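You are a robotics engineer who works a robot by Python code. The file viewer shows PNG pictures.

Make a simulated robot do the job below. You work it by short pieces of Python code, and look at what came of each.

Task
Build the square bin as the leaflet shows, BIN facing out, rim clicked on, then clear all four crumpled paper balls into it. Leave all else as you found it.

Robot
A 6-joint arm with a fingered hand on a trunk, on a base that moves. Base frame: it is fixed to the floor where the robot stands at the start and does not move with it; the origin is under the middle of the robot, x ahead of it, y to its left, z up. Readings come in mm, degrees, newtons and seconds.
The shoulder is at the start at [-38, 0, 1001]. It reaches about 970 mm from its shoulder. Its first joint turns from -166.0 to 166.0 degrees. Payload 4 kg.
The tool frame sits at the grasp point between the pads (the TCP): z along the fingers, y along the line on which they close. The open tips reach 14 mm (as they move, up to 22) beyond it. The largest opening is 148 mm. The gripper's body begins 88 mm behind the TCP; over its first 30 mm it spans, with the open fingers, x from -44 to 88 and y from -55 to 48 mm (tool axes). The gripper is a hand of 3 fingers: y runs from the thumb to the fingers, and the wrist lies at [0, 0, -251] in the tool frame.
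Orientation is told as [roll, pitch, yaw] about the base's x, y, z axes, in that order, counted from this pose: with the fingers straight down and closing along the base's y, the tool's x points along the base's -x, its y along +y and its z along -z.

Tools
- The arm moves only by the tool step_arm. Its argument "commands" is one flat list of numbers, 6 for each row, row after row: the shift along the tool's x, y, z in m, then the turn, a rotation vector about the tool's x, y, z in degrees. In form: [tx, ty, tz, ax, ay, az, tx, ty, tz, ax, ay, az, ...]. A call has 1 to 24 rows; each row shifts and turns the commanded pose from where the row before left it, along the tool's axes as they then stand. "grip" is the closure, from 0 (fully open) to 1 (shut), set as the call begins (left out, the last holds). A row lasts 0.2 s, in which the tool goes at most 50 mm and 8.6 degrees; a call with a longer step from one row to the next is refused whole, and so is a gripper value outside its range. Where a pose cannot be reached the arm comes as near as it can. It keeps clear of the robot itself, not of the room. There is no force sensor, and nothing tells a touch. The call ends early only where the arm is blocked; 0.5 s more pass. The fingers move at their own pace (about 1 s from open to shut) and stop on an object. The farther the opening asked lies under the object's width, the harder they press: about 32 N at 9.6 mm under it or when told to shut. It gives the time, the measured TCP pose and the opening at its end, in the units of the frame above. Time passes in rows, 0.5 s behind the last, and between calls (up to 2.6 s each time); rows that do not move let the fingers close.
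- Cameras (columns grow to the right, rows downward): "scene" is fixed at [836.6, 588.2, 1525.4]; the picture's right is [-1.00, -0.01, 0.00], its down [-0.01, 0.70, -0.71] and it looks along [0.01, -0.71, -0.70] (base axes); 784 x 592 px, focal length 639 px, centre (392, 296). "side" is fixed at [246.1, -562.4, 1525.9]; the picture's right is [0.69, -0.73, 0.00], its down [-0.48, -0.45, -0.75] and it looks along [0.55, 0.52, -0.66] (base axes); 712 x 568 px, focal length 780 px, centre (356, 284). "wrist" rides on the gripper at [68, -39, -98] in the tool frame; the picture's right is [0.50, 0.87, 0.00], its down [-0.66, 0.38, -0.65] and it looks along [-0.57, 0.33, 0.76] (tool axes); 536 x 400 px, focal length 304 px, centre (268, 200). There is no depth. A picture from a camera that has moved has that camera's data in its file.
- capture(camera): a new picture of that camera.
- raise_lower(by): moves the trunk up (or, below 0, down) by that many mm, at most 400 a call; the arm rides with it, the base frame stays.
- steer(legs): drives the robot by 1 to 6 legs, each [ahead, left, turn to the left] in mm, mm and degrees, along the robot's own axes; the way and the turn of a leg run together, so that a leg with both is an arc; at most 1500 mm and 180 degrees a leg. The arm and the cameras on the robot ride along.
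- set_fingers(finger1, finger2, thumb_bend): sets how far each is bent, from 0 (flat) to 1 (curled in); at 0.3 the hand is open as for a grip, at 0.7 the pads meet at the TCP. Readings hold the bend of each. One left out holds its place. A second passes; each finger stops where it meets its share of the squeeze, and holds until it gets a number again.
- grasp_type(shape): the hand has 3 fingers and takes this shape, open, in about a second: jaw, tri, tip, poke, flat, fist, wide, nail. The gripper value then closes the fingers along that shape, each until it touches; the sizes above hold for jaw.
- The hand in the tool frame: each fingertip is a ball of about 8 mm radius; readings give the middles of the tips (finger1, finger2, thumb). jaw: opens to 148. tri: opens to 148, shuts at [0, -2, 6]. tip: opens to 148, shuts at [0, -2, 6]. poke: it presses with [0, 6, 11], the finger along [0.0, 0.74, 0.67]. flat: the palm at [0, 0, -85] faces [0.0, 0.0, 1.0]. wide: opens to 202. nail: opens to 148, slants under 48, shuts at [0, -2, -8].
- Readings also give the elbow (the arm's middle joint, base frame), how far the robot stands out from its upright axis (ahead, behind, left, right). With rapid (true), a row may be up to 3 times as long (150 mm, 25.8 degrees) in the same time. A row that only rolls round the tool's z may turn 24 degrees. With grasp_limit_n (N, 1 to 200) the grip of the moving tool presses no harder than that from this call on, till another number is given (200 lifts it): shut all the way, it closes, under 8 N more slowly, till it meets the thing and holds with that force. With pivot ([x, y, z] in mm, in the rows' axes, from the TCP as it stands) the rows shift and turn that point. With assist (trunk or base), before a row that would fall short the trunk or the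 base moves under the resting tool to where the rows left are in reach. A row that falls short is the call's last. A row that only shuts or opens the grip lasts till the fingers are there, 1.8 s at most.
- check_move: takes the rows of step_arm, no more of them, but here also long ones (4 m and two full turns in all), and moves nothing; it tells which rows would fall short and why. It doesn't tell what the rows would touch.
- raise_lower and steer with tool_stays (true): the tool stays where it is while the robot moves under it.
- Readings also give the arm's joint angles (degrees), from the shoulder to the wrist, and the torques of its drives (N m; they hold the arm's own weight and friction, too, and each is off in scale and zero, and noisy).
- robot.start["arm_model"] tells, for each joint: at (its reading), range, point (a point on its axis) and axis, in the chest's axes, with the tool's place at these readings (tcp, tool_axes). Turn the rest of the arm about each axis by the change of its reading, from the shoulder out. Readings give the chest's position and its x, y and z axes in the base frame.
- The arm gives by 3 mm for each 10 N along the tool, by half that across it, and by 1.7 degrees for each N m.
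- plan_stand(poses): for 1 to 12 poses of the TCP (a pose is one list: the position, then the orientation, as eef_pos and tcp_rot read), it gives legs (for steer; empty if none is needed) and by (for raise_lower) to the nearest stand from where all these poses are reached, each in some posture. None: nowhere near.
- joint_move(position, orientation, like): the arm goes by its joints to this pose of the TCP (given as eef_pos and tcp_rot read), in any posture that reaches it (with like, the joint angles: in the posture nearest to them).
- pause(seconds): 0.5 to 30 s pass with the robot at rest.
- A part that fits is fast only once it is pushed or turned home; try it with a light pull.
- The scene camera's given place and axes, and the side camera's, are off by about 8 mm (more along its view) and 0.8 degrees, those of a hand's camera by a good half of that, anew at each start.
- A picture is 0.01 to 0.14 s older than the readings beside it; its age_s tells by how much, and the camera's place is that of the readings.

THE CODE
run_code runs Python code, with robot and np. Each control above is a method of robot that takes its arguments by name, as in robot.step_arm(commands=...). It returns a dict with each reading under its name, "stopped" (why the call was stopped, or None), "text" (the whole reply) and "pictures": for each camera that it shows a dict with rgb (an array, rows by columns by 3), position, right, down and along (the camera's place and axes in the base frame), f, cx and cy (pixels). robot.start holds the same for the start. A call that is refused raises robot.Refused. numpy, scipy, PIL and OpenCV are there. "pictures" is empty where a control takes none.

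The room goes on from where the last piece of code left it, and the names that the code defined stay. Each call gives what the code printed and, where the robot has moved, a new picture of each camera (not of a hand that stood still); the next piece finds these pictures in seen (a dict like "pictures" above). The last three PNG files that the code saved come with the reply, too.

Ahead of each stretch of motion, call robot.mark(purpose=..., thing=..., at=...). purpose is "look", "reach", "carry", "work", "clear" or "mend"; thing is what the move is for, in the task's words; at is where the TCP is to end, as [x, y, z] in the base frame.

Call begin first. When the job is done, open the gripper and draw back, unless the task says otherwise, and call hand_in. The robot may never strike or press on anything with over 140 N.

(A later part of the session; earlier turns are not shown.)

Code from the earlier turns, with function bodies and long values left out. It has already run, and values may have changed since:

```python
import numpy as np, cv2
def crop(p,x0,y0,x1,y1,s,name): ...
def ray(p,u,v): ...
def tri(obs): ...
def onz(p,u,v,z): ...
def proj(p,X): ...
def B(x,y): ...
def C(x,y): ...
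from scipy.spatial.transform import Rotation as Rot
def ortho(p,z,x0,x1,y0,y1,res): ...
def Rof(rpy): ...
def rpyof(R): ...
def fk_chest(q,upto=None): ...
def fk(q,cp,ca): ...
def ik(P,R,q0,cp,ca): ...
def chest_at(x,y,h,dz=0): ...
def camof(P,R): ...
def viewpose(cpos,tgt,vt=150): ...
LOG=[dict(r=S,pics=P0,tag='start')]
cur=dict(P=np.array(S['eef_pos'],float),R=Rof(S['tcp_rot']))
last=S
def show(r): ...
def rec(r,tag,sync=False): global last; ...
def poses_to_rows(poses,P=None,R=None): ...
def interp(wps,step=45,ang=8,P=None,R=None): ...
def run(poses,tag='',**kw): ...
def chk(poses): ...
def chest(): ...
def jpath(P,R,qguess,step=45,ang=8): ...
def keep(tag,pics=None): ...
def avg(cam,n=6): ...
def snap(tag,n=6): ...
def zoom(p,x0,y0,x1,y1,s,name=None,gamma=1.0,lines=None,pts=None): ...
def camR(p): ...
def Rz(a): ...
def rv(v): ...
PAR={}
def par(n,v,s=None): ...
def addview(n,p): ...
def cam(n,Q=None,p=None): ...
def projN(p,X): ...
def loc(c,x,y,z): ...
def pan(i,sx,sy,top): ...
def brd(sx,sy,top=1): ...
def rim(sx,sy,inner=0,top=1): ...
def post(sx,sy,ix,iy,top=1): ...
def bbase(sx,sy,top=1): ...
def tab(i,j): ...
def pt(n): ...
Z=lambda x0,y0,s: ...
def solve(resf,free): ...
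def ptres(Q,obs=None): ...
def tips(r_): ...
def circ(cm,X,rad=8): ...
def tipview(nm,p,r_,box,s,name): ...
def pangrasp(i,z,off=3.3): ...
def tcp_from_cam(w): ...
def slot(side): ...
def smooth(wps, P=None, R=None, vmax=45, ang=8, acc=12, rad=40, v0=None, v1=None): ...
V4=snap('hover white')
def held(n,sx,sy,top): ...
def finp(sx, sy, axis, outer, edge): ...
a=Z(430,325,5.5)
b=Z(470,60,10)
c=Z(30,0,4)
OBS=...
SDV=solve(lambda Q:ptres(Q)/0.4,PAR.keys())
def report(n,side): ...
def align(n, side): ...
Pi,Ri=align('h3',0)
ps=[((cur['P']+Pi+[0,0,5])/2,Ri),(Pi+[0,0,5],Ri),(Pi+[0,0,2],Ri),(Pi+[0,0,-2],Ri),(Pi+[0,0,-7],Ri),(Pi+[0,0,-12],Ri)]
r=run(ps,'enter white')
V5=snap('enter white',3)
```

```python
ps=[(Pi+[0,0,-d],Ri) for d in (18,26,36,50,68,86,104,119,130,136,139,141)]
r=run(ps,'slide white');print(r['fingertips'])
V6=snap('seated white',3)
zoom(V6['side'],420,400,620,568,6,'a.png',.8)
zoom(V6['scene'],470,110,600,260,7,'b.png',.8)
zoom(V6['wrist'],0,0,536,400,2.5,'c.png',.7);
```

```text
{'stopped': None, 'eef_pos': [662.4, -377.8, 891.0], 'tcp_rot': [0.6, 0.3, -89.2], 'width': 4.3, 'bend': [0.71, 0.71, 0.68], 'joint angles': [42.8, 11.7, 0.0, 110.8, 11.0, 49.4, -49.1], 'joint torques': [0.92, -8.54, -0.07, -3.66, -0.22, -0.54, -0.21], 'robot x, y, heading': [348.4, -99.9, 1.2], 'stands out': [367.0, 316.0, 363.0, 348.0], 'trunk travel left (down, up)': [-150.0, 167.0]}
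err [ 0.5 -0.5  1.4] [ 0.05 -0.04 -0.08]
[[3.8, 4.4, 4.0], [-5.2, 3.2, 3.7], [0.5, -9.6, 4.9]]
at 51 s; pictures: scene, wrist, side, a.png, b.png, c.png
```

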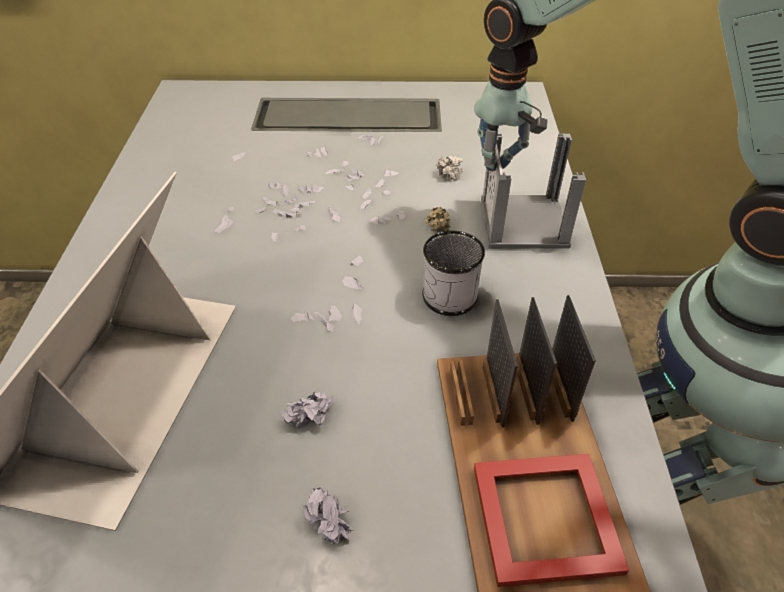

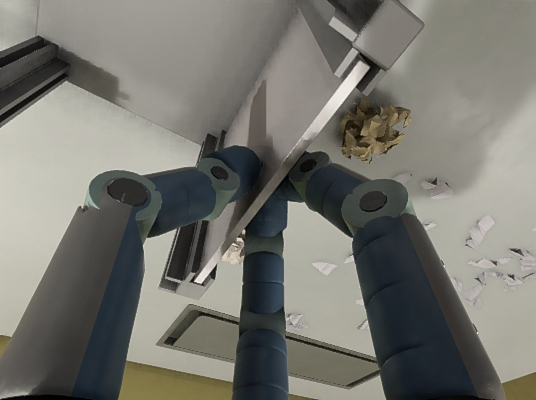

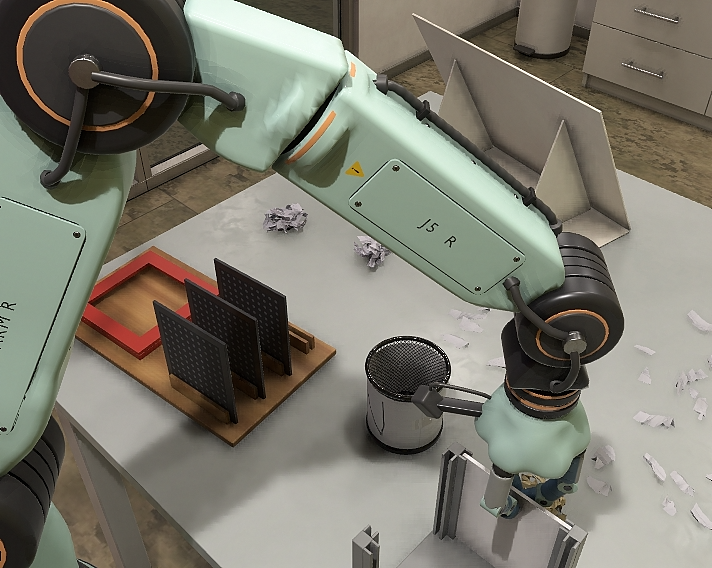

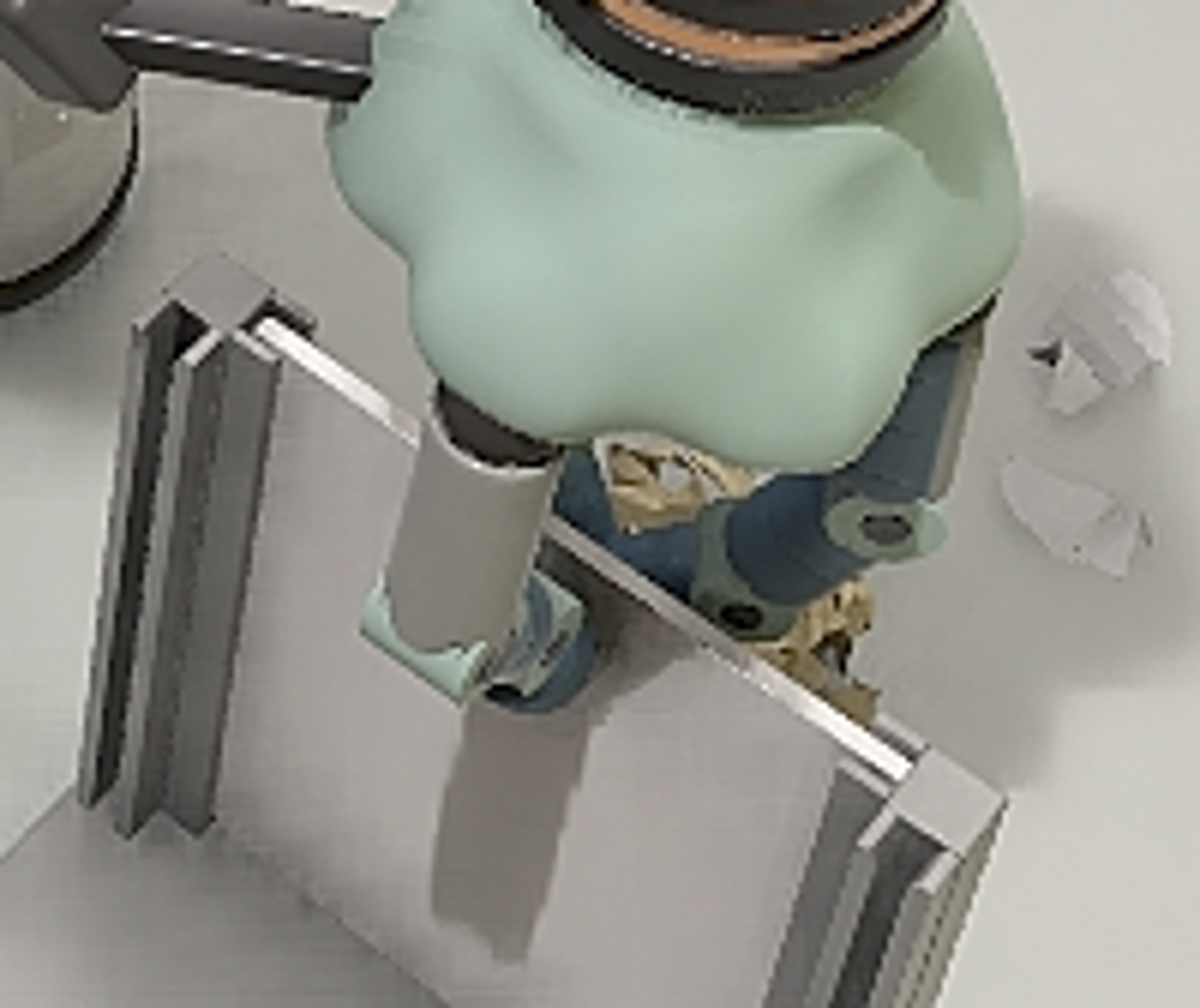

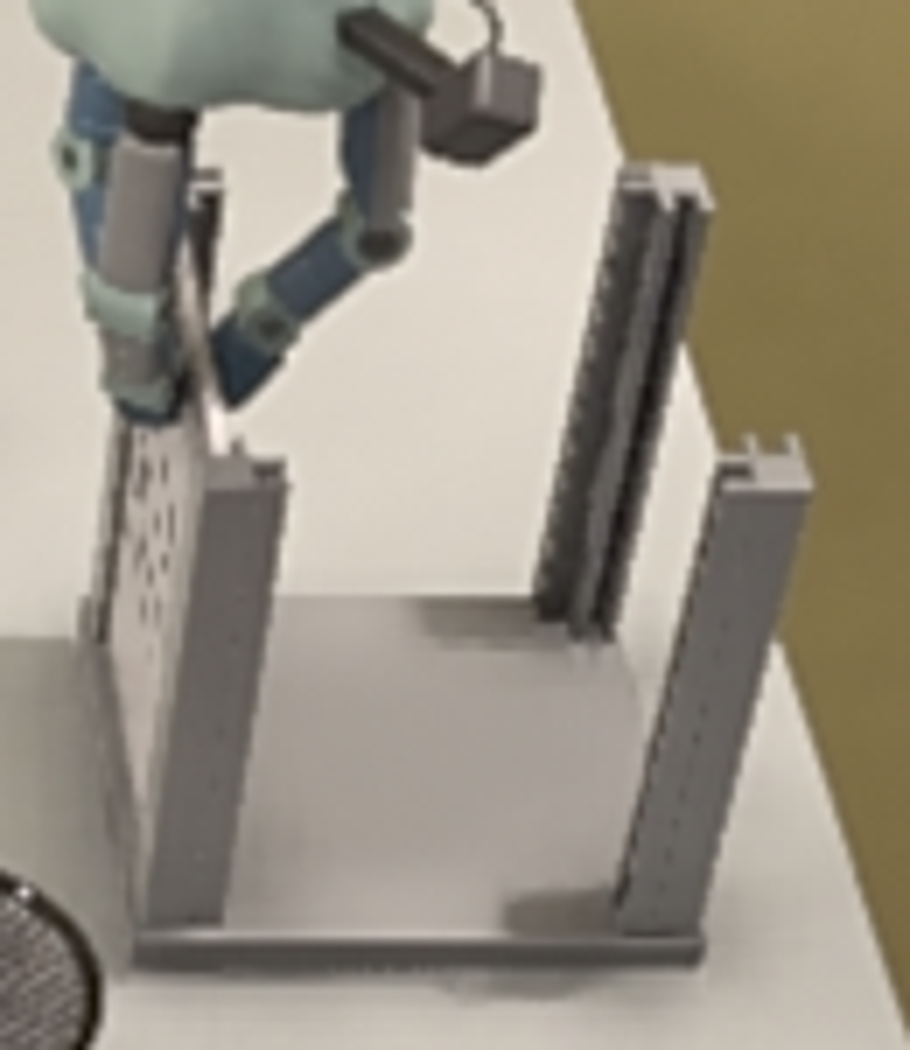

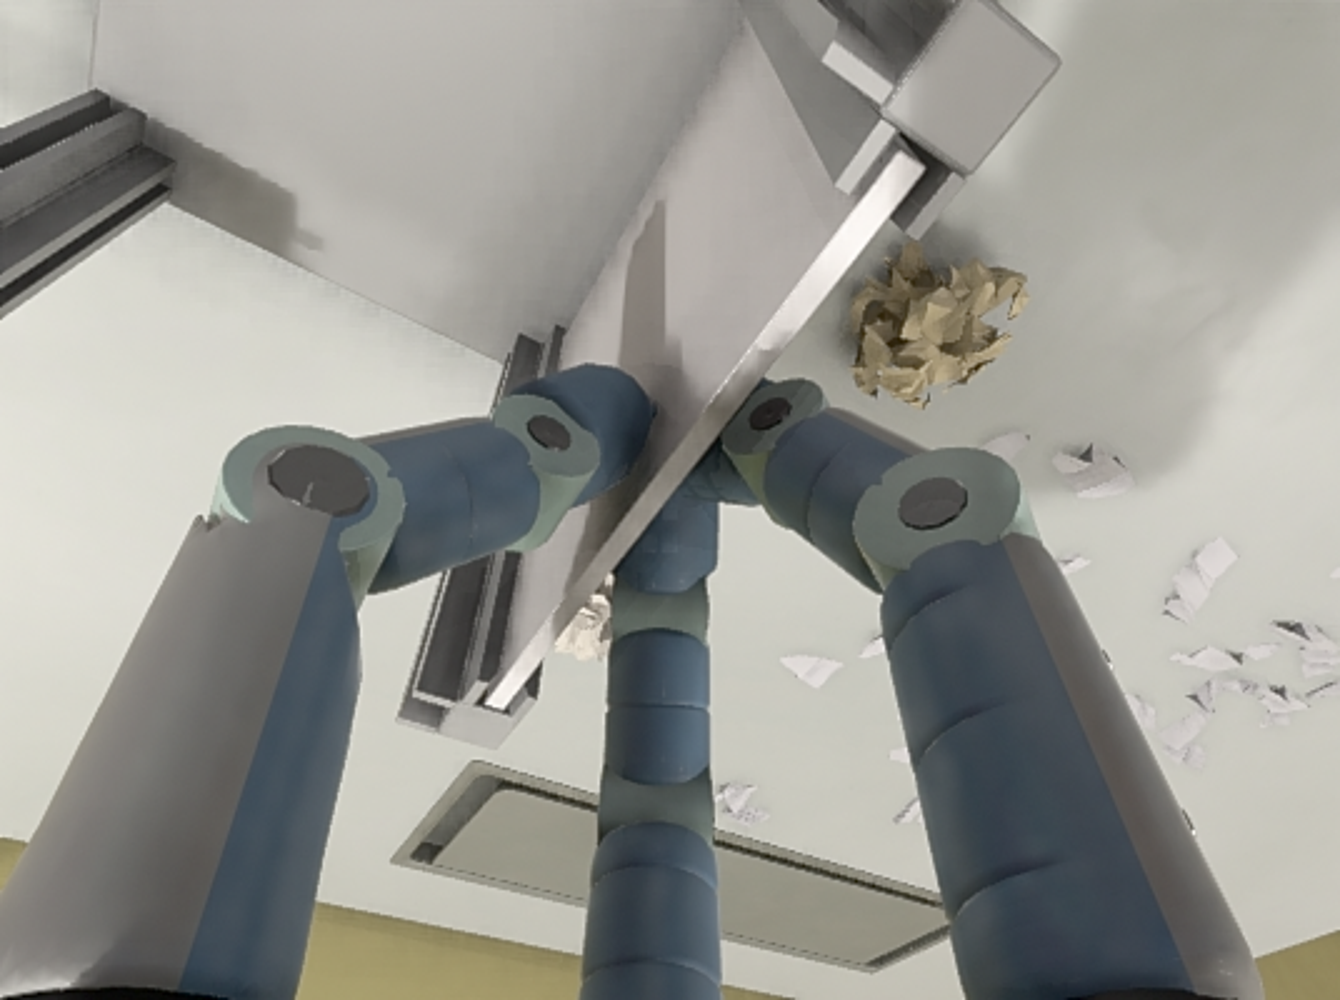

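```python
addview('w6',V6['wrist']);c=Z(0,0,2.5)
OBS+=[('w6',post(1,1,0,0),c(1062,62)),('w6',post(1,1,0,1),c(968,177)),('w6',post(1,1,1,1),c(880,112)),('w6',finp(1,1,0,0,1),c(821,60)),('w6',finp(1,1,0,0,0),c(834,41)),('w6',finp(1,1,1,0,1),c(834,185)),('w6',finp(1,1,1,0,0),c(849,196)),('w6',finp(1,1,1,1,1),c(921,239)),('w6',finp(1,1,1,1,0),c(906,228)),
('w6',post(1,-1,0,0),c(497,749)),('w6',post(1,-1,1,0),c(439,733)),('w6',finp(1,-1,0,1,1),c(395,720)),
('w6',lambda Q:np.r_[finp(-1,-1,0,1,1)(Q)[:2],Q['bin'][7]],c(172,195)),('w6',lambda Q:np.r_[finp(-1,-1,0,0,1)(Q)[:2],Q['bin'][7]],c(176,162))]
SDV=solve(lambda Q:ptres(Q)/0.4,PAR.keys())
for n in ['mount','table','pdim','bin','fin','pan0','v_w6']: print(n,PAR[n].round(2),SDV[n].round(2))
print(ptres(PAR)[-28:].round(1).reshape(-1,2).T)
E=[np.array(l['r']['eef_pos'])-l['cmd'][0] for l in LOG[-6:]];print(np.round(E,1),np.mean(E,0))
```

```text
mount [ 1.87  1.6   0.86  0.24  0.09 -0.15] [0.84 1.95 2.14 0.08 0.08 0.08]
table [ 753.65  466.33 1448.   -954.16  349.77] [2.9  1.57 2.15 2.61 2.26]
pdim [117.9    3.49 899.24] [0.28 0.13 2.78]
bin [ 594.13 -376.99    0.09   73.3    12.5   904.26   75.03  764.09] [0.79 0.8  0.08 0.19 0.08 2.82 0.38 2.93]
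fin [8.6  2.22] [0.08 0.08]
pan0 [594.78  24.33   5.53   0.26] [0.83 0.94 0.21 0.2 ]
v_w6 [-0.23  0.02 -0.09 -0.03  0.02 -0.03] [0.56 0.5  0.55 0.08 0.08 0.08]
[[ 0.1  1.4  2.1 -0.2  0.2 -0.4 -0.2 -1.6 -1.3 -0.1 -0.1  0.9 -0.5  0.6]
 [ 0.8 -1.1 -0.6  1.  -0.1 -0.7 -0.9  0.4  0.9  0.2 -0.1  0.2  1.4 -0.9]]
[[-1.2  1.5 -0.8]
 [ 1.3 -0.8 -0.3]
 [ 1.3 -0.7 -0.2]
 [ 0.3  0.2 -1.4]
 [ 1.8 -1.6  0.2]
 [ 0.5 -0.5  1.4]] [ 0.6877283  -0.32414667 -0.1804904 ]
at 51 s; pictures: none, as the robot has not moved
```

```python
def release_and_fetch(i,name):
    P,R=cur['P'].copy(),cur['R'].copy()
    robot.mark(purpose='clear',thing=name,at=[float(P[0]),float(P[1]),955.])
    r=run([(P,R)],'release',grip=0.82);print(r['fingertips'])
    if r['stopped'] or r['width']<15: return r
    G,Rg=pangrasp(i,888.5,3.3)
    ps=smooth([(np.r_[P[:2],960],R),(np.r_[G[:2],960],Rg),(G,Rg)],v0=10,v1=6,rad=22)
    print(len(ps),np.array([p for p,_ in ps]).round()[[0,1,2,3,4,-6,-5,-4,-3,-2,-1]])
    robot.mark(purpose='reach',thing='black panel',at=[float(x) for x in G])
    r=run(ps,'to pan%d'%i)
    if r['stopped']: return r
    r=run([(G,Rg)],'grip pan%d'%i,grip=1.0);print(r['fingertips']);return r
r=release_and_fetch(0,'BIN panel')
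```

```text
{'stopped': None, 'eef_pos': [663.4, -377.7, 888.9], 'tcp_rot': [0.6, 0.3, -89.2], 'width': 28.0, 'bend': [0.63, 0.63, 0.62], 'joint angles': [42.7, 11.8, 0.0, 111.0, 11.0, 49.2, -49.1], 'joint torques': [1.16, -10.65, -0.29, -4.33, -0.02, 0.07, -0.1], 'robot x, y, heading': [348.4, -99.9, 1.2], 'stands out': [367.0, 316.0, 363.0, 348.0], 'trunk travel left (down, up)': [-150.0, 167.0]}
err [ 1.5 -0.4 -0.7] [ 0.05 -0.04 -0.08]
[[17.2, 11.5, 5.7], [-18.4, 10.7, 6.4], [0.5, -21.7, 4.8]]
16 [[ 662. -377.  899.]
 [ 662. -377.  921.]
 [ 661. -374.  950.]
 [ 656. -341.  960.]
 [ 649. -298.  960.]
 [ 608.  -40.  960.]
 [ 601.    3.  960.]
 [ 598.   24.  941.]
 [ 598.   25.  912.]
 [ 598.   25.  894.]
 [ 598.   25.  888.]]
{'stopped': None, 'eef_pos': [597.7, 23.1, 889.0], 'tcp_rot': [0.0, -0.1, -84.7], 'width': 28.3, 'bend': [0.63, 0.63, 0.62], 'joint angles': [-24.3, -7.4, 0.0, 135.3, -6.9, 42.2, 24.9], 'joint torques': [-0.6, -7.48, -0.07, -3.95, 0.14, -0.14, -0.15], 'robot x, y, heading': [348.4, -99.9, 1.2], 'stands out': [315.0, 316.0, 363.0, 260.0], 'trunk travel left (down, up)': [-150.0, 167.0]}
err [-0.4 -1.5  0.5] [-0.1  -0.01 -0.23]
{'stopped': None, 'eef_pos': [597.7, 23.3, 888.8], 'tcp_rot': [0.0, -0.1, -84.7], 'width': 3.6, 'bend': [0.71, 0.71, 0.68], 'joint angles': [-24.3, -7.4, 0.0, 135.3, -6.9, 42.1, 25.0], 'joint torques': [-0.68, -6.66, 0.06, -4.18, 0.02, -0.01, -0.14], 'robot x, y, heading': [348.4, -99.9, 1.2], 'stands out': [315.0, 316.0, 363.0, 260.0], 'trunk travel left (down, up)': [-150.0, 167.0]}
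err [-0.4 -1.3  0.3] [-0.1  -0.01 -0.23]
[[5.6, 4.3, 4.4], [-3.4, 4.1, 4.8], [-0.4, -9.0, 4.8]]
at 57 s; pictures: scene, wrist, side
```

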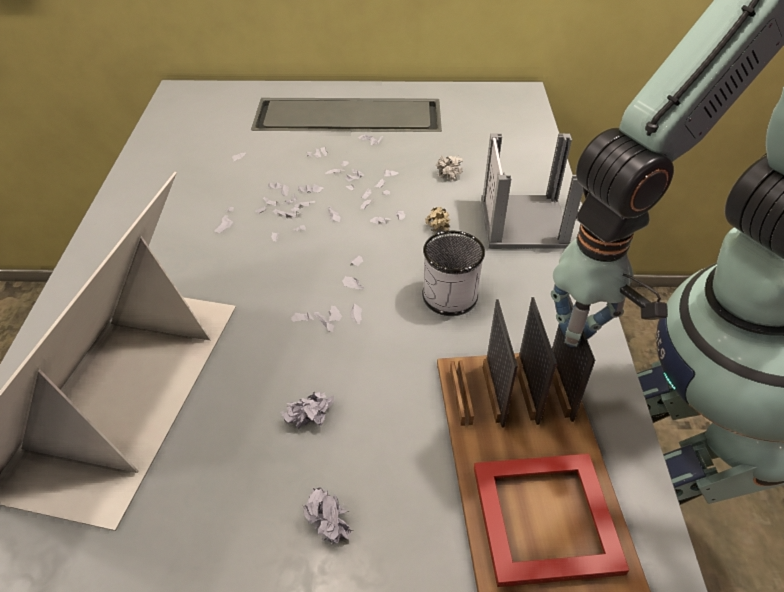

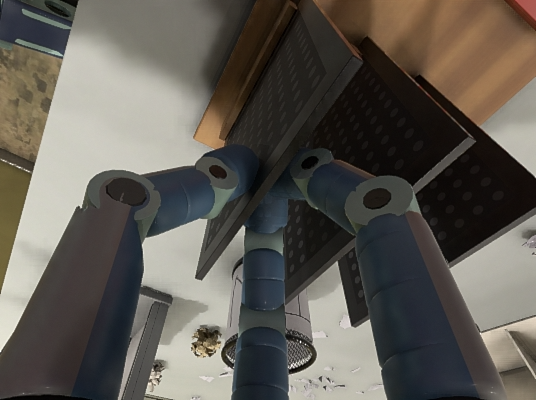

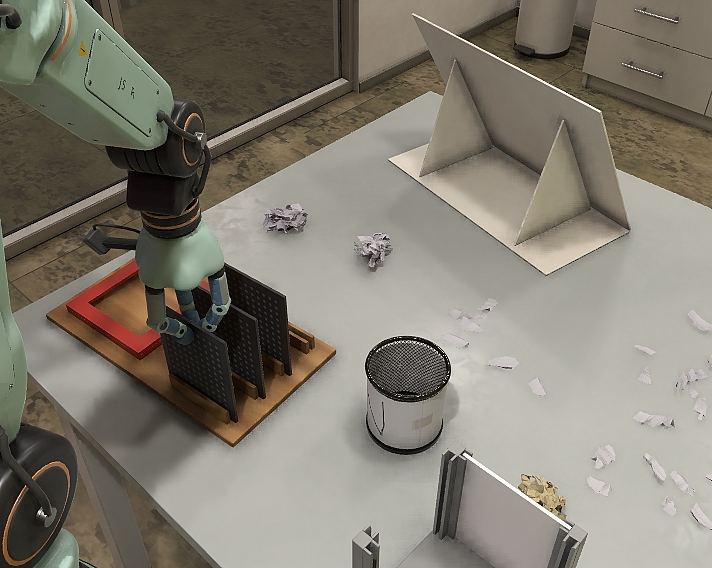

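```python
def carry(side,yaw,tag):
    xy,a_=slot(side);Rb=Rof([0,0,PAR['bin'][2]+yaw]);Pb=np.r_[xy,1043]+Rb[:,1]*2.0
    P,R=cur['P'].copy(),cur['R'].copy()
    ps=smooth([(P+[0,0,175],R),(Pb+[0,0,20],Rb),(Pb,Rb)],v0=8,rad=25);print(len(ps))
    print(ik(Pb,Rb,[45,5,0,95,8,70,-137-yaw],*chest()))
    robot.mark(purpose='carry',thing='black panel',at=[float(Pb[0]),float(Pb[1]),891.])
    r=run(ps,tag);print(r['fingertips']);return r
r=carry(270,0,'carry p0')
V7=snap('hover p0')
zoom(V7['side'],430,380,670,568,5.5,'a.png',.7)
zoom(V7['scene'],475,20,605,200,7,'b.png',.7)
zoom(V7['wrist'],130,0,490,300,4,'c.png',.6);
```

```text
18
(array([  58.2,    3.9,    0. ,   97.1,   10. ,   73.2, -149.5]), 0.0)
{'stopped': None, 'eef_pos': [596.2, -185.2, 1065.0], 'tcp_rot': [0.3, 0.3, -46.5], 'width': 3.6, 'bend': [0.71, 0.71, 0.68], 'joint angles': [23.1, -22.6, 0.0, 118.2, 4.9, 74.2, -66.3], 'joint torques': [-0.2, -3.55, 0.17, -5.62, 0.06, -0.05, -0.11], 'robot x, y, heading': [348.4, -99.9, 1.2], 'stands out': [301.0, 316.0, 363.0, 260.0], 'trunk travel left (down, up)': [-150.0, 167.0]}
err [  2.  256.8  22. ] [  0.41   0.16 -46.59]
[[5.6, 4.3, 4.4], [-3.4, 4.1, 4.8], [-0.4, -9.0, 4.8]]
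at 60 s; pictures: scene, wrist, side, a.png, b.png, c.png
```

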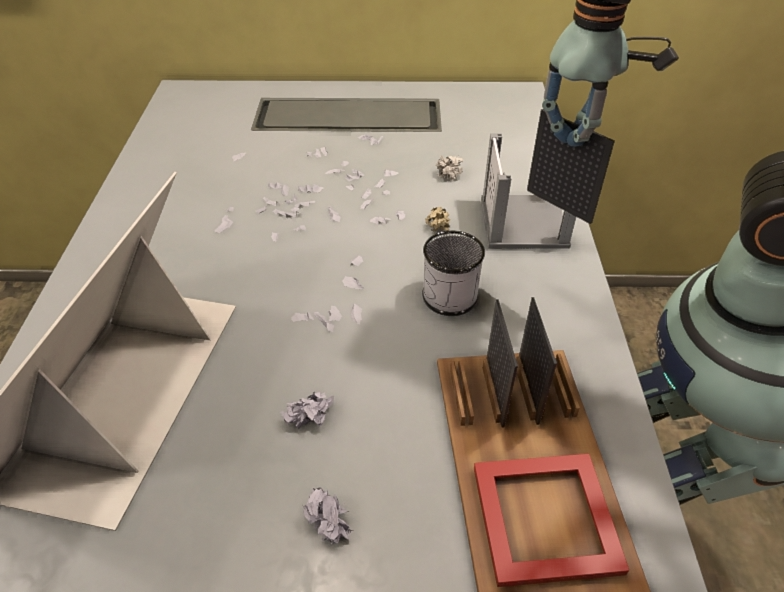

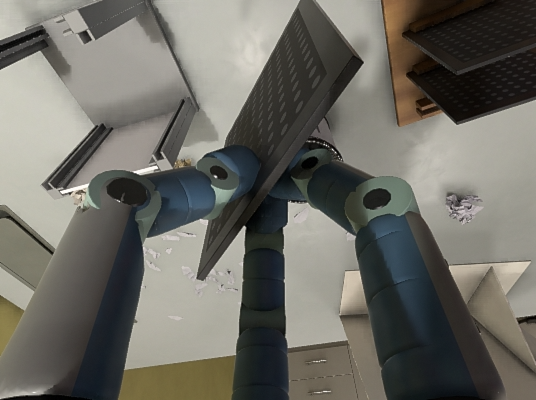

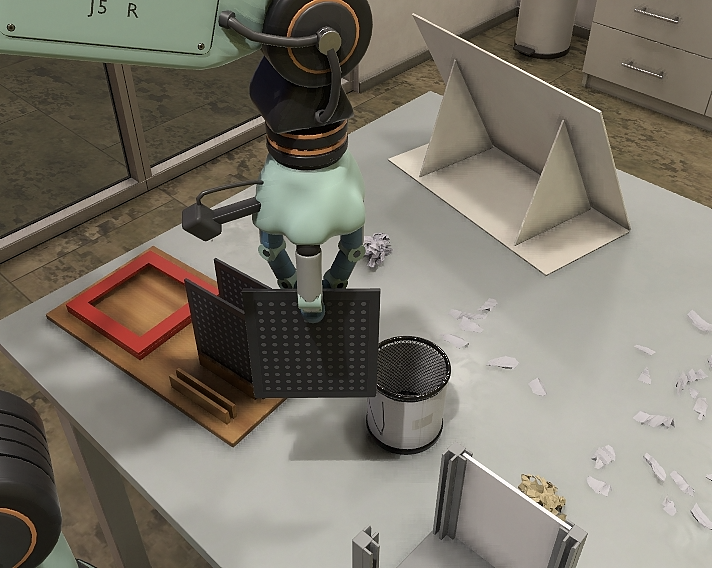

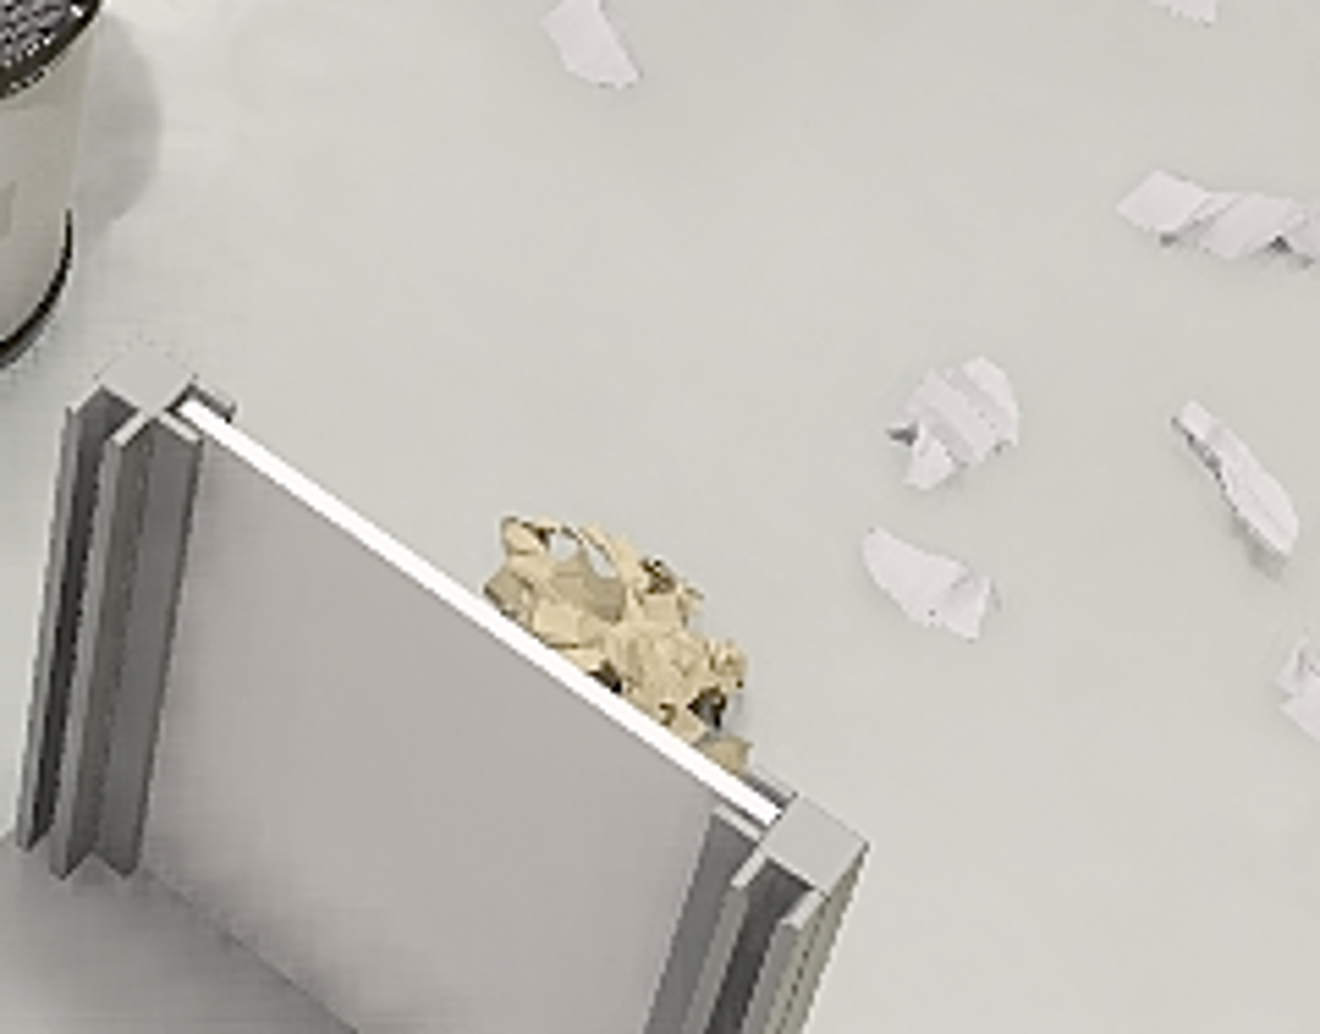

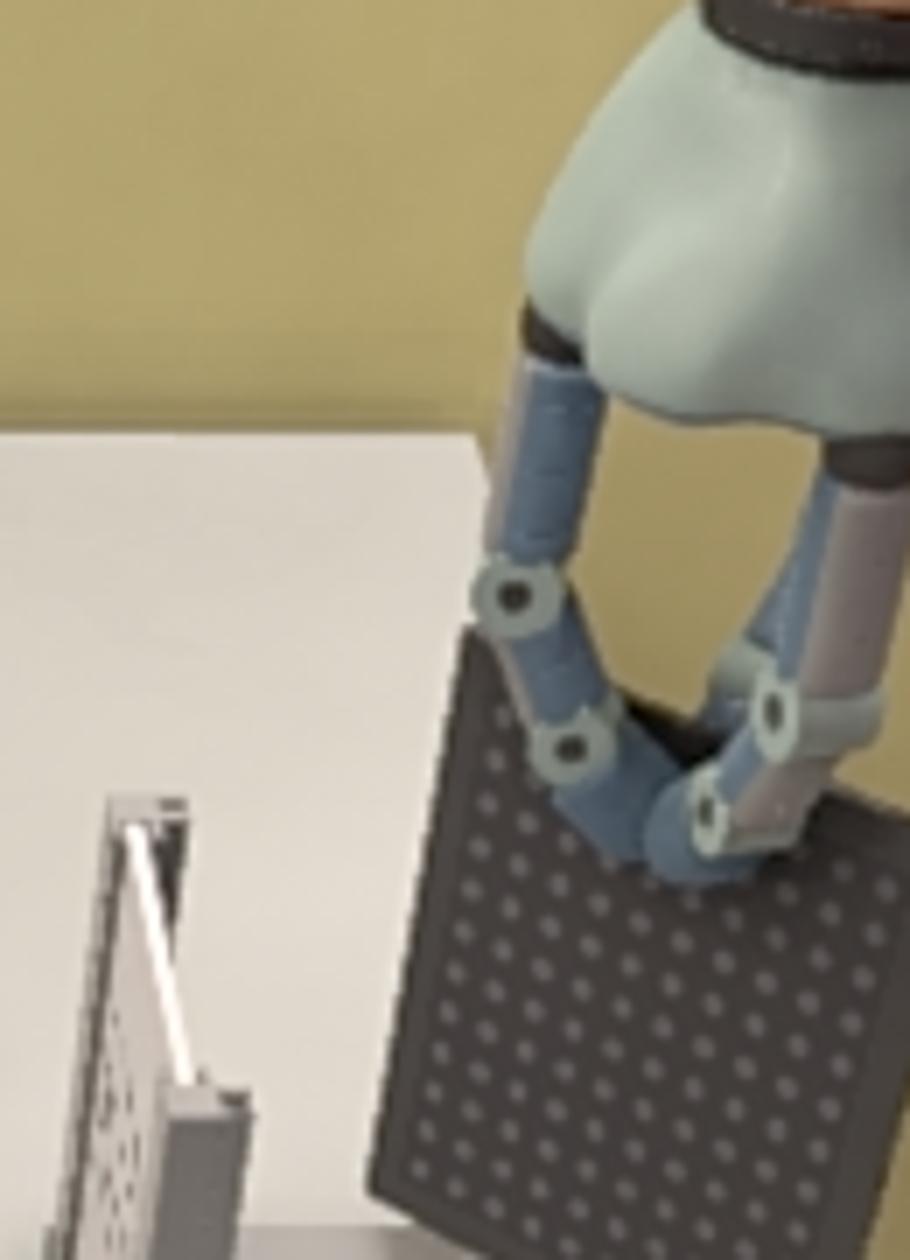

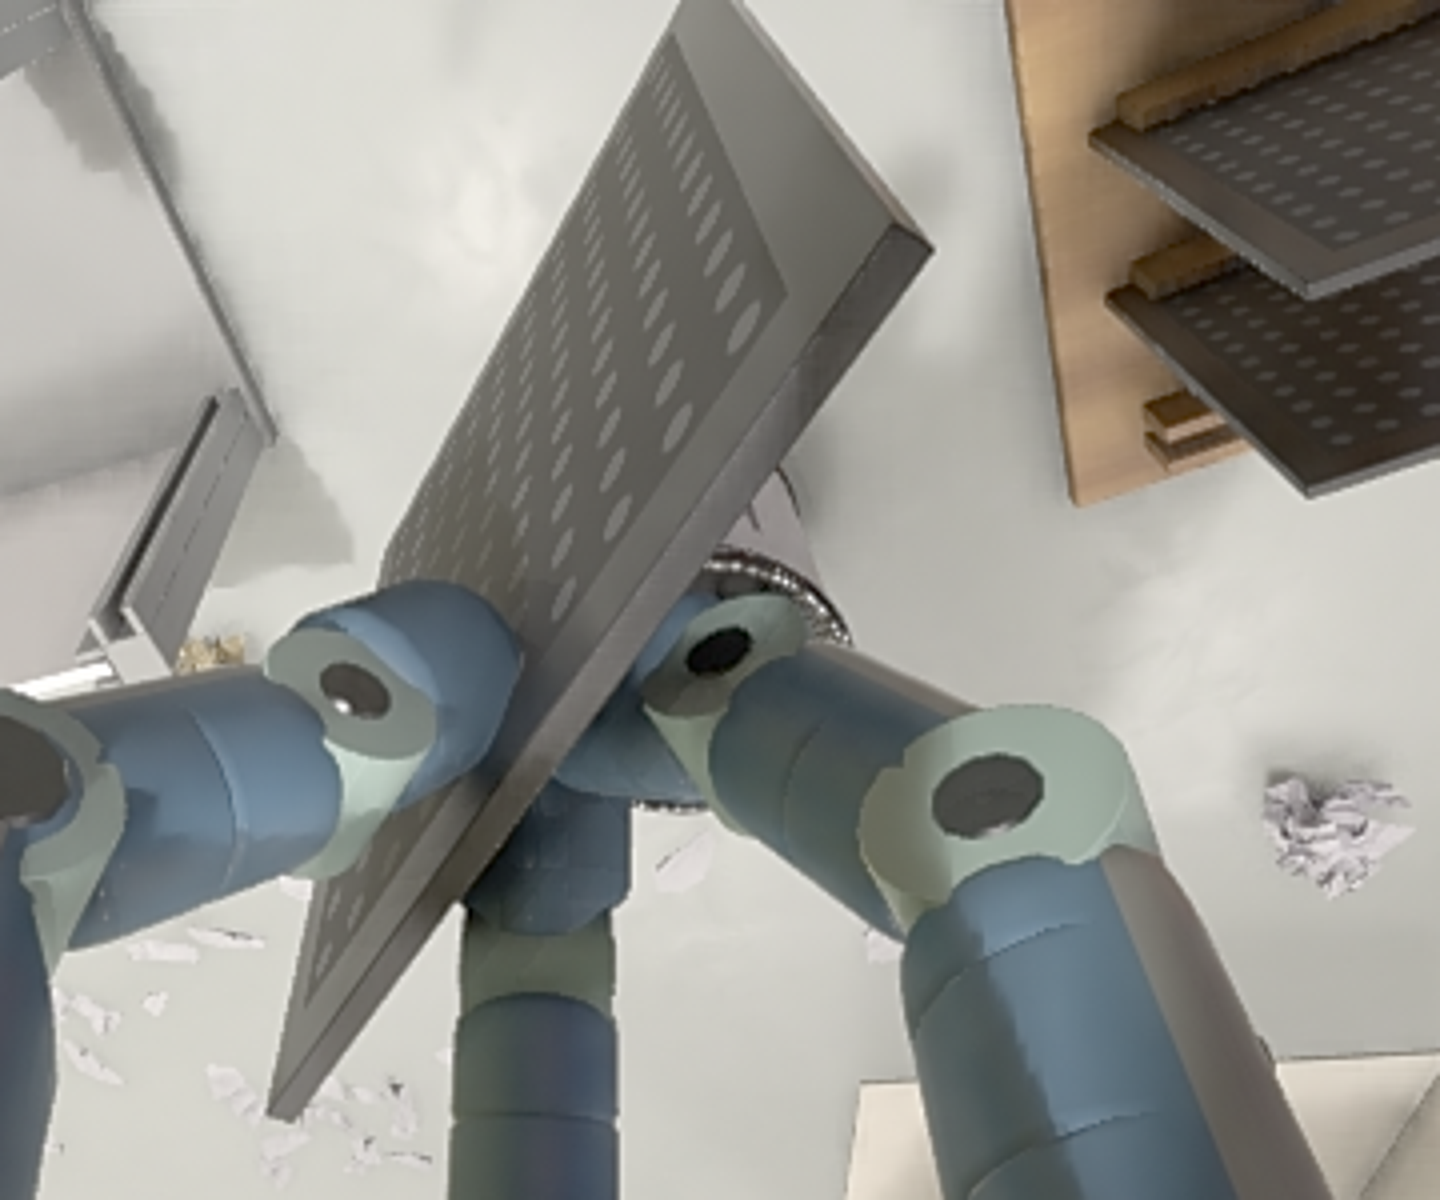

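```python
print(last['text']);print(last.keys())
print(tcp_from_cam(seen['wrist'])[0],tcp_from_cam(V7['wrist'])[0])
```

```text
time: 60.2
eef_pos: [596.2, -185.2, 1065.0]
tcp_rot: [0.3, 0.3, -46.5]
width: 3.6
shape: jaw
bend: [0.71, 0.71, 0.68]
fingertips: [[5.6, 4.3, 4.4], [-3.4, 4.1, 4.8], [-0.4, -9.0, 4.8]]
joint angles: [23.1, -22.6, 0.0, 118.2, 4.9, 74.2, -66.3]
joint torques: [-0.2, -3.55, 0.17, -5.62, 0.06, -0.05, -0.11]
elbow: [279.3, -57.3, 1376.1]
out of reach, approached as far as the arm can: row 11 (row 11: the arm would meet the robot's body; short by 30.0 mm and 6.0 degrees)
joints allow a turn about the tool's z of: [230.0, -100.0]
trunk travel left (down, up): [-150.0, 167.0]
robot x, y, heading: [348.4, -99.9, 1.2]
stands out: [301.0, 316.0, 363.0, 260.0]
chest position: [278.3, -100.4, 1006.2]
chest axes: [[0.9804, 0.0207, -0.1961], [-0.0211, 0.9998, 0.0], [0.1961, 0.0041, 0.9806]]
dict_keys(['stopped', 'text', 'time', 'eef_pos', 'tcp_rot', 'width', 'shape', 'bend', 'fingertips', 'joint angles', 'joint torques', 'elbow', 'out of reach, approached as far as the arm can', "joints allow a turn about the tool's z of", 'trunk travel left (down, up)', 'robot x, y, heading', 'stands out', 'chest position', 'chest axes', 'pictures'])
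[ 596.86835875 -184.42996926 1064.7598871 ] [ 596.86835875 -184.42996926 1064.7598871 ]
at 60 s; pictures: none, as the robot has not moved
```

```python
def run(poses,tag='',**kw):
    assert len(poses)<=24
    rows=poses_to_rows(poses);cmd=[float(x) for row in rows for x in row]
    if len(poses)>1:
        t=robot.check_move(commands=cmd)['text']
        if 'every row is in reach' not in t: raise RuntimeError(t)
    r=robot.step_arm(commands=cmd,**kw)
    cur['P'],cur['R']=poses[-1][0].copy(),poses[-1][1].copy()
    short=any('out of reach' in k for k in r.keys())
    rec(r,tag,sync=bool(r['stopped']) or short)
    print('err',(np.array(r['eef_pos'])-poses[-1][0]).round(1),Rot.from_matrix(Rof(r['tcp_rot'])@poses[-1][1].T).as_rotvec(degrees=True).round(2))
    if r['stopped'] or short: raise RuntimeError(r['text'])
    return r
c=robot.check_move(commands=[0]*6);print(c['text']);print(tips(last).round(1))
pc,Rc=tcp_from_cam(V7['wrist']);u,_,vt=np.linalg.svd(Rc);Rc=u@vt
cur['P']=(pc+np.array(last['eef_pos']))/2;cur['R']=Rof(last['tcp_rot'])
xy,a_=slot(270);Rb=Rof([0,0,PAR['bin'][2]]);Pb=np.r_[xy,1043]+Rb[:,1]*2.0
ps=smooth([([615,-290,1063],Rof([0,0,-28])),(Pb+[0,0,18],Rb),(Pb,Rb)],rad=25);chk(ps)
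```

```text
every row is in reach
fingertips at the last pose, as now bent (base frame): [[595.0, -179.0, 1060.0], [602.0, -186.0, 1059.0], [589.0, -192.0, 1059.0]]
[[ 595.5 -178.1 1060.7]
 [ 601.5 -184.8 1060.2]
 [ 589.9 -191.6 1060.2]]
would fall short: row 1, 2, 3, 4, 5, 6, 7, 8, 9, 10 (row 1: the arm would meet the robot's body; short by 10.0 mm and 2.0 degrees; another posture of the arm reaches the last pose; with assist the robot looks for a place from which the rows are in reach)
fingertips at the last pose, as now bent (base frame): [[588.0, -439.0, 1039.0], [597.0, -439.0, 1038.0], [593.0, -452.0, 1038.0]]
at 60 s; pictures: scene, wrist, side
```

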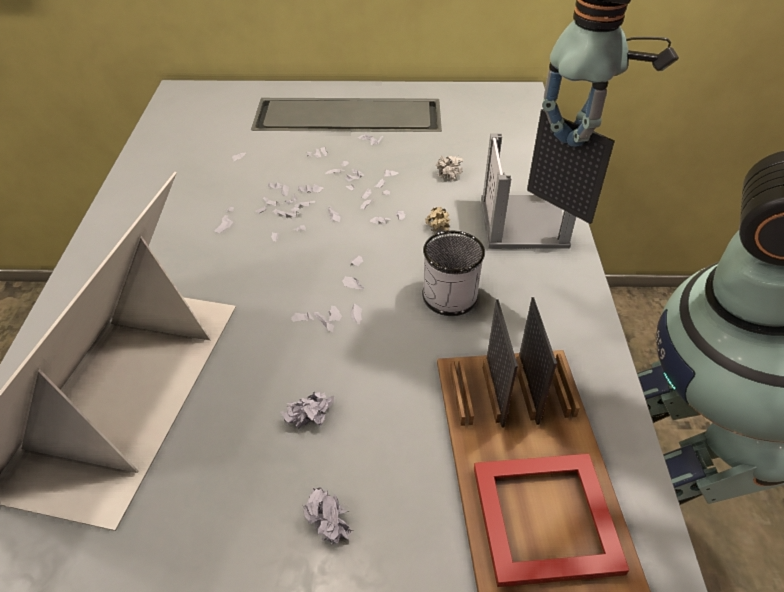

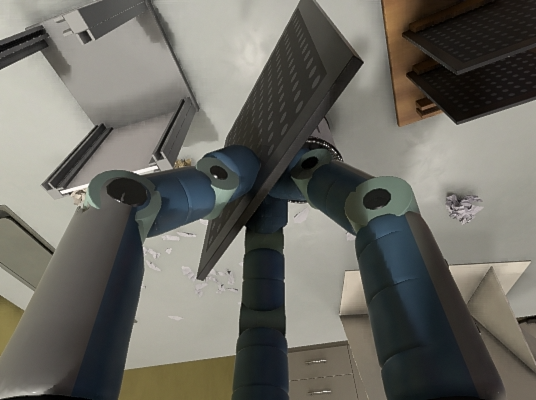

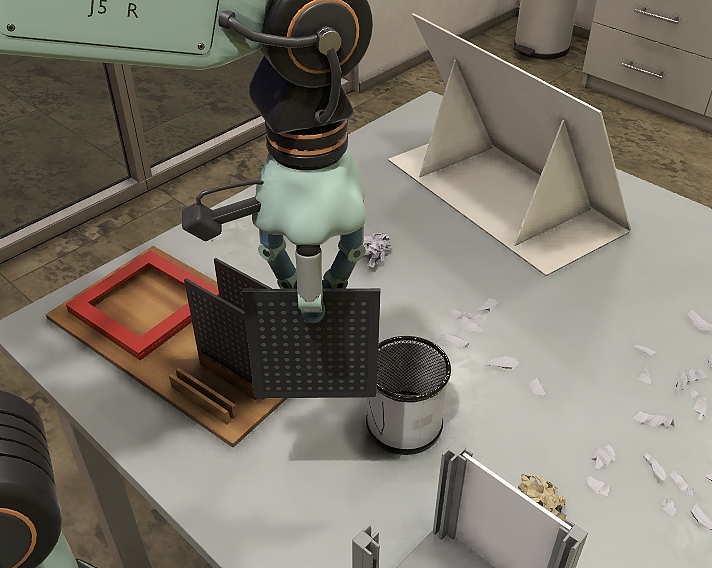

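```python
for mid in ([640,-230,1063],[660,-260,1063]):
    ps=smooth([(mid,Rof([0,0,-35])),(Pb+[0,0,18],Rb),(Pb,Rb)],rad=40);print(mid,len(ps));chk(ps)
for side,yaw in ((180,-90),(90,0)):
    xy2,_=slot(side)
    for z in (1063,1043):
        R2=Rof([0,0,yaw]);print(side,z,ik(np.r_[xy2,z],R2,[45,5,0,95,8,70,-137-yaw],*chest()))
        chk([(np.array([680,-250,1063.]),R2),(np.r_[xy2,z],R2),(np.r_[xy2,890],R2)])
```

```text
[640, -230, 1063] 10
would fall short: row 1, 2, 3, 4, 5, 6, 7, 8, 9, 10 (row 1: the arm would meet the robot's body; short by 9.0 mm and 2.0 degrees; another posture of the arm reaches the last pose; with assist the robot looks for a place from which the rows are in reach)
fingertips at the last pose, as now bent (base frame): [[588.0, -439.0, 1039.0], [597.0, -439.0, 1038.0], [593.0, -452.0, 1038.0]]
[660, -260, 1063] 10
would fall short: row 1, 2, 3, 4, 5, 6, 7, 8, 9, 10 (row 1: the arm would meet the robot's body; short by 11.0 mm and 1.0 degrees; another posture of the arm reaches the last pose; with assist the robot looks for a place from which the rows are in reach)
fingertips at the last pose, as now bent (base frame): [[588.0, -439.0, 1039.0], [597.0, -439.0, 1038.0], [593.0, -452.0, 1038.0]]
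180 1063 (array([ 62.3, -10.1,   0. , 110.7,  10.4,  74.4, -63.5]), 0.0)
would fall short: row 1, 2, 3 (row 1: the arm would meet the robot's body; short by 105.0 mm and 43.0 degrees; another posture of the arm reaches the last pose; with assist the robot looks for a place from which the rows are in reach)
fingertips at the last pose, as now bent (base frame): [[530.0, -374.0, 886.0], [530.0, -383.0, 885.0], [517.0, -379.0, 885.0]]
180 1043 (array([ 61.7,  -9.5,   0. , 113.4,  10.5,  71. , -63.5]), 0.0)
would fall short: row 1, 2, 3 (row 1: the arm would meet the robot's body; short by 105.0 mm and 43.0 degrees; another posture of the arm reaches the last pose; with assist the robot looks for a place from which the rows are in reach)
fingertips at the last pose, as now bent (base frame): [[530.0, -374.0, 886.0], [530.0, -383.0, 885.0], [517.0, -379.0, 885.0]]
90 1063 (array([  45.2,  -12.3,    0. ,  110.5,    8.3,   74. , -135.7]), 0.0)
would fall short: row 1, 2, 3 (row 1: the arm would meet the robot's body; short by 105.0 mm and 46.0 degrees; another posture of the arm reaches the last pose; with assist the robot looks for a place from which the rows are in reach)
fingertips at the last pose, as now bent (base frame): [[588.0, -308.0, 886.0], [597.0, -308.0, 885.0], [593.0, -321.0, 885.0]]
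90 1043 (array([  44.7,  -11.7,    0. ,  113.2,    8.4,   70.6, -135.7]), 0.0)
would fall short: row 1, 2, 3 (row 1: the arm would meet the robot's body; short by 105.0 mm and 46.0 degrees; another posture of the arm reaches the last pose; with assist the robot looks for a place from which the rows are in reach)
fingertips at the last pose, as now bent (base frame): [[588.0, -308.0, 886.0], [597.0, -308.0, 885.0], [593.0, -321.0, 885.0]]
at 60 s; pictures: scene, wrist, side
```

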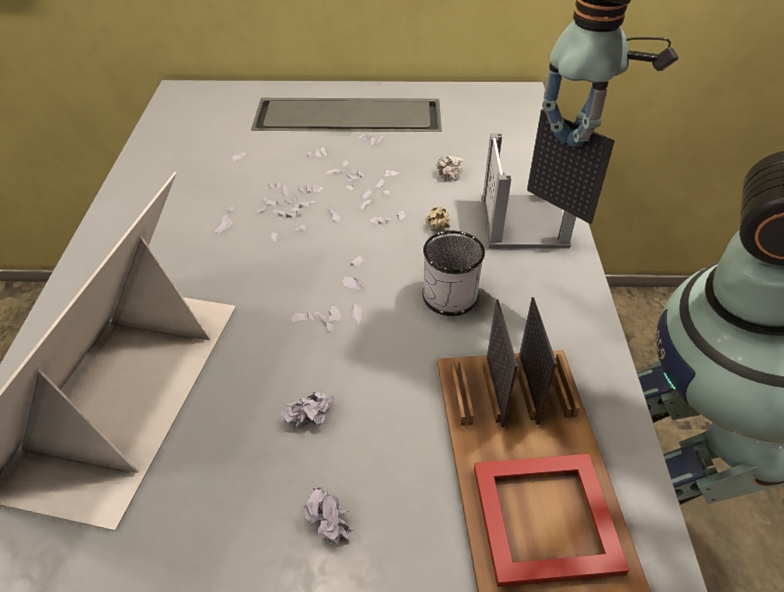

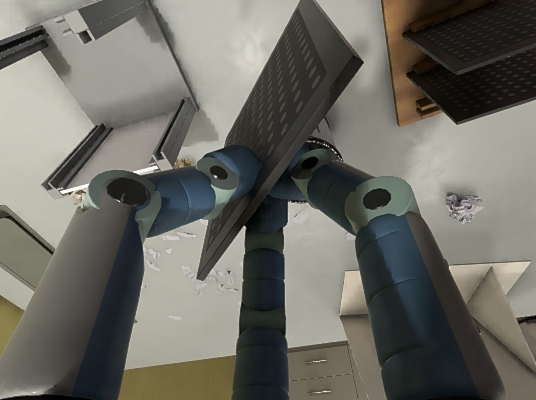

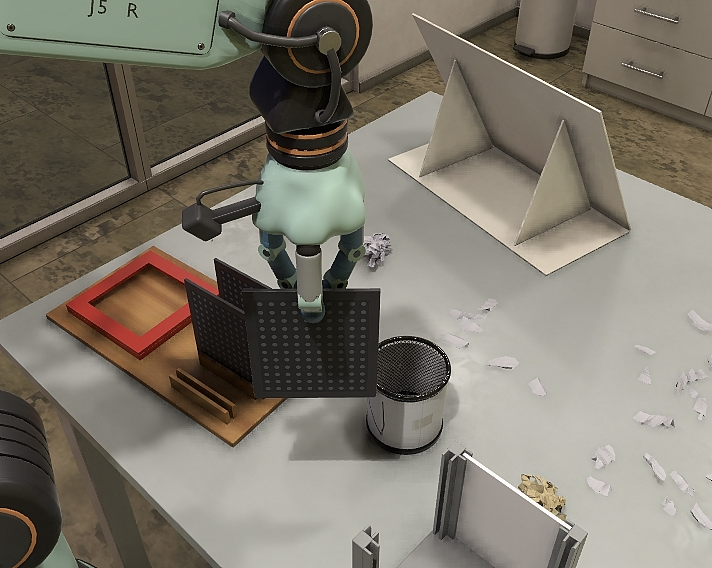

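```python
def ok(poses):
    rows=poses_to_rows(poses);t=robot.check_move(commands=[float(x) for row in rows for x in row])['text']
    return t.split('\n')[0][:150]
P,R=cur['P'].copy(),cur['R'].copy()
for d in ([15,0,0],[40,0,0],[40,10,0],[40,-10,0],[40,-20,0],[0,20,0],[0,0,-20]):
    print(d,ok([(P+d,R)]))
pre=[(P+[60,10,0],R)]
for tgt in ([660,-260,1063],[680,-300,1063]):
    print(tgt,ok(pre+[(np.array(tgt,float),Rof([0,0,-30])),(Pb+[0,0,18],Rb),(Pb,Rb)]))
pre+=[(np.array([690,-300,1063.]),Rof([0,0,-45]))]
for side,yaw in ((180,-90),(90,0)):
    xy2,_=slot(side)
    for z in (1063,1043):
        R2=Rof([0,0,yaw]);print(side,z,ok(pre+[(np.r_[xy2,z],R2),(np.r_[xy2,890],R2)]))
```

```text
[15, 0, 0] every row is in reach
[40, 0, 0] every row is in reach
[40, 10, 0] every row is in reach
[40, -10, 0] every row is in reach
[40, -20, 0] would fall short: row 1 (row 1: the arm would meet the robot's body; short by 42.0 mm and 0.0 degrees; another posture of the arm reaches the last pos
[0, 20, 0] every row is in reach
[0, 0, -20] every row is in reach
[660, -260, 1063] every row is in reach
[680, -300, 1063] every row is in reach
180 1063 every row is in reach
180 1043 every row is in reach
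90 1063 every row is in reach
90 1043 every row is in reach
at 60 s; pictures: scene, wrist, side
```

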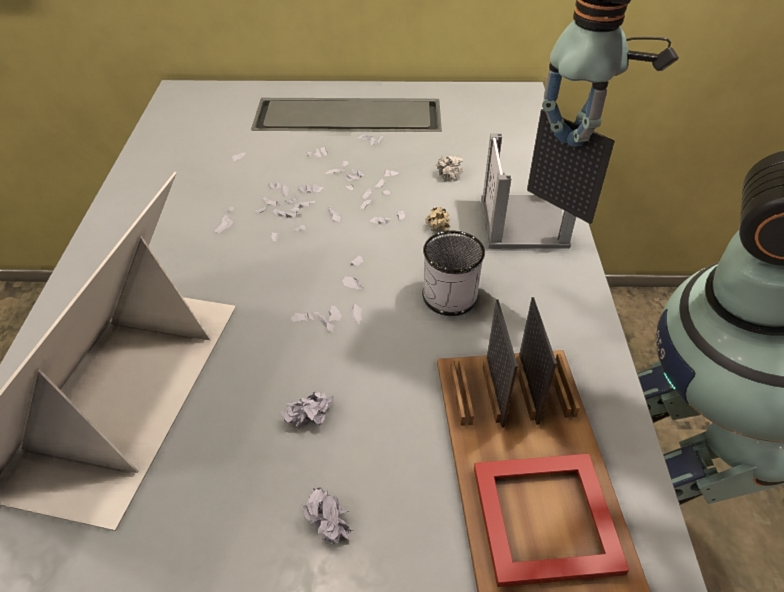

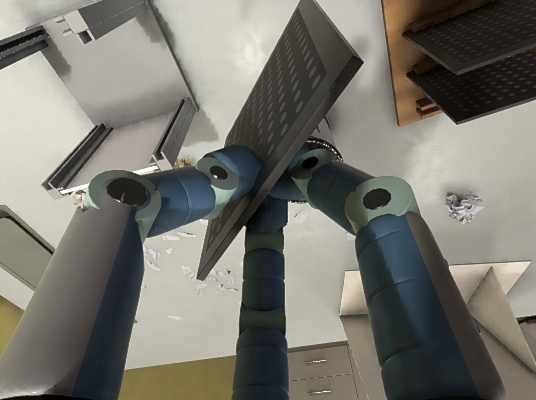

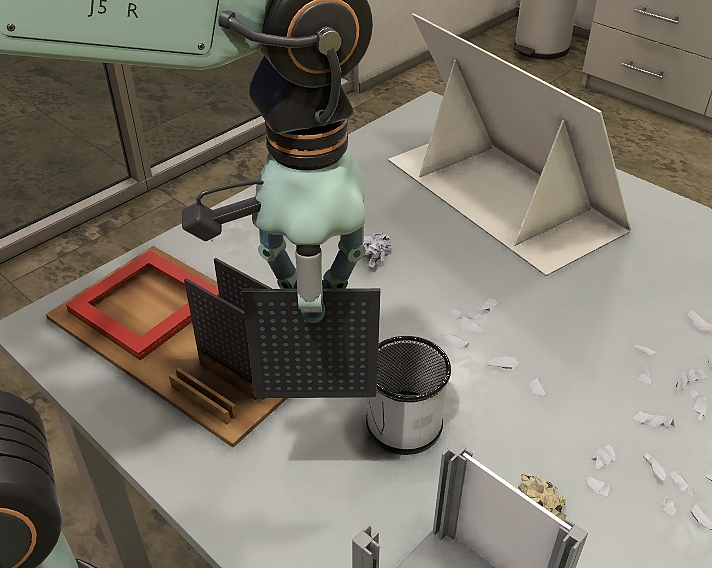

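```python
ps=smooth([([645,-192,1063],Rof([0,0,-42])),([640,-310,1063],Rof([0,0,-20])),(Pb+[0,0,18],Rb),(Pb,Rb)],rad=28);print(len(ps),ok(ps))
robot.mark(purpose='carry',thing='black panel',at=[float(Pb[0]),float(Pb[1]),891.])
r=run(ps,'carry p0 b');print(r['fingertips'])
V8=snap('hover p0')
zoom(V8['side'],430,380,670,568,5.5,'a.png',.7)
zoom(V8['scene'],475,20,605,200,7,'b.png',.7)
zoom(V8['wrist'],130,0,490,300,4,'c.png',.6);
```

```text
11 every row is in reach
{'stopped': None, 'eef_pos': [593.7, -441.9, 1041.3], 'tcp_rot': [-0.1, 0.0, 0.0], 'width': 3.6, 'bend': [0.71, 0.71, 0.68], 'joint angles': [58.2, 4.0, 0.0, 97.3, 9.9, 72.7, -149.4], 'joint torques': [0.66, -9.89, -0.03, -5.04, -0.09, -0.05, -0.02], 'robot x, y, heading': [348.4, -99.9, 1.2], 'stands out': [294.0, 316.0, 363.0, 407.0], 'trunk travel left (down, up)': [-150.0, 167.0]}
err [-0.5  0.1 -1.7] [-0.1  -0.   -0.09]
[[5.6, 4.3, 4.4], [-3.4, 4.1, 4.8], [-0.4, -9.0, 4.8]]
at 63 s; pictures: scene, wrist, side, a.png, b.png, c.png
```

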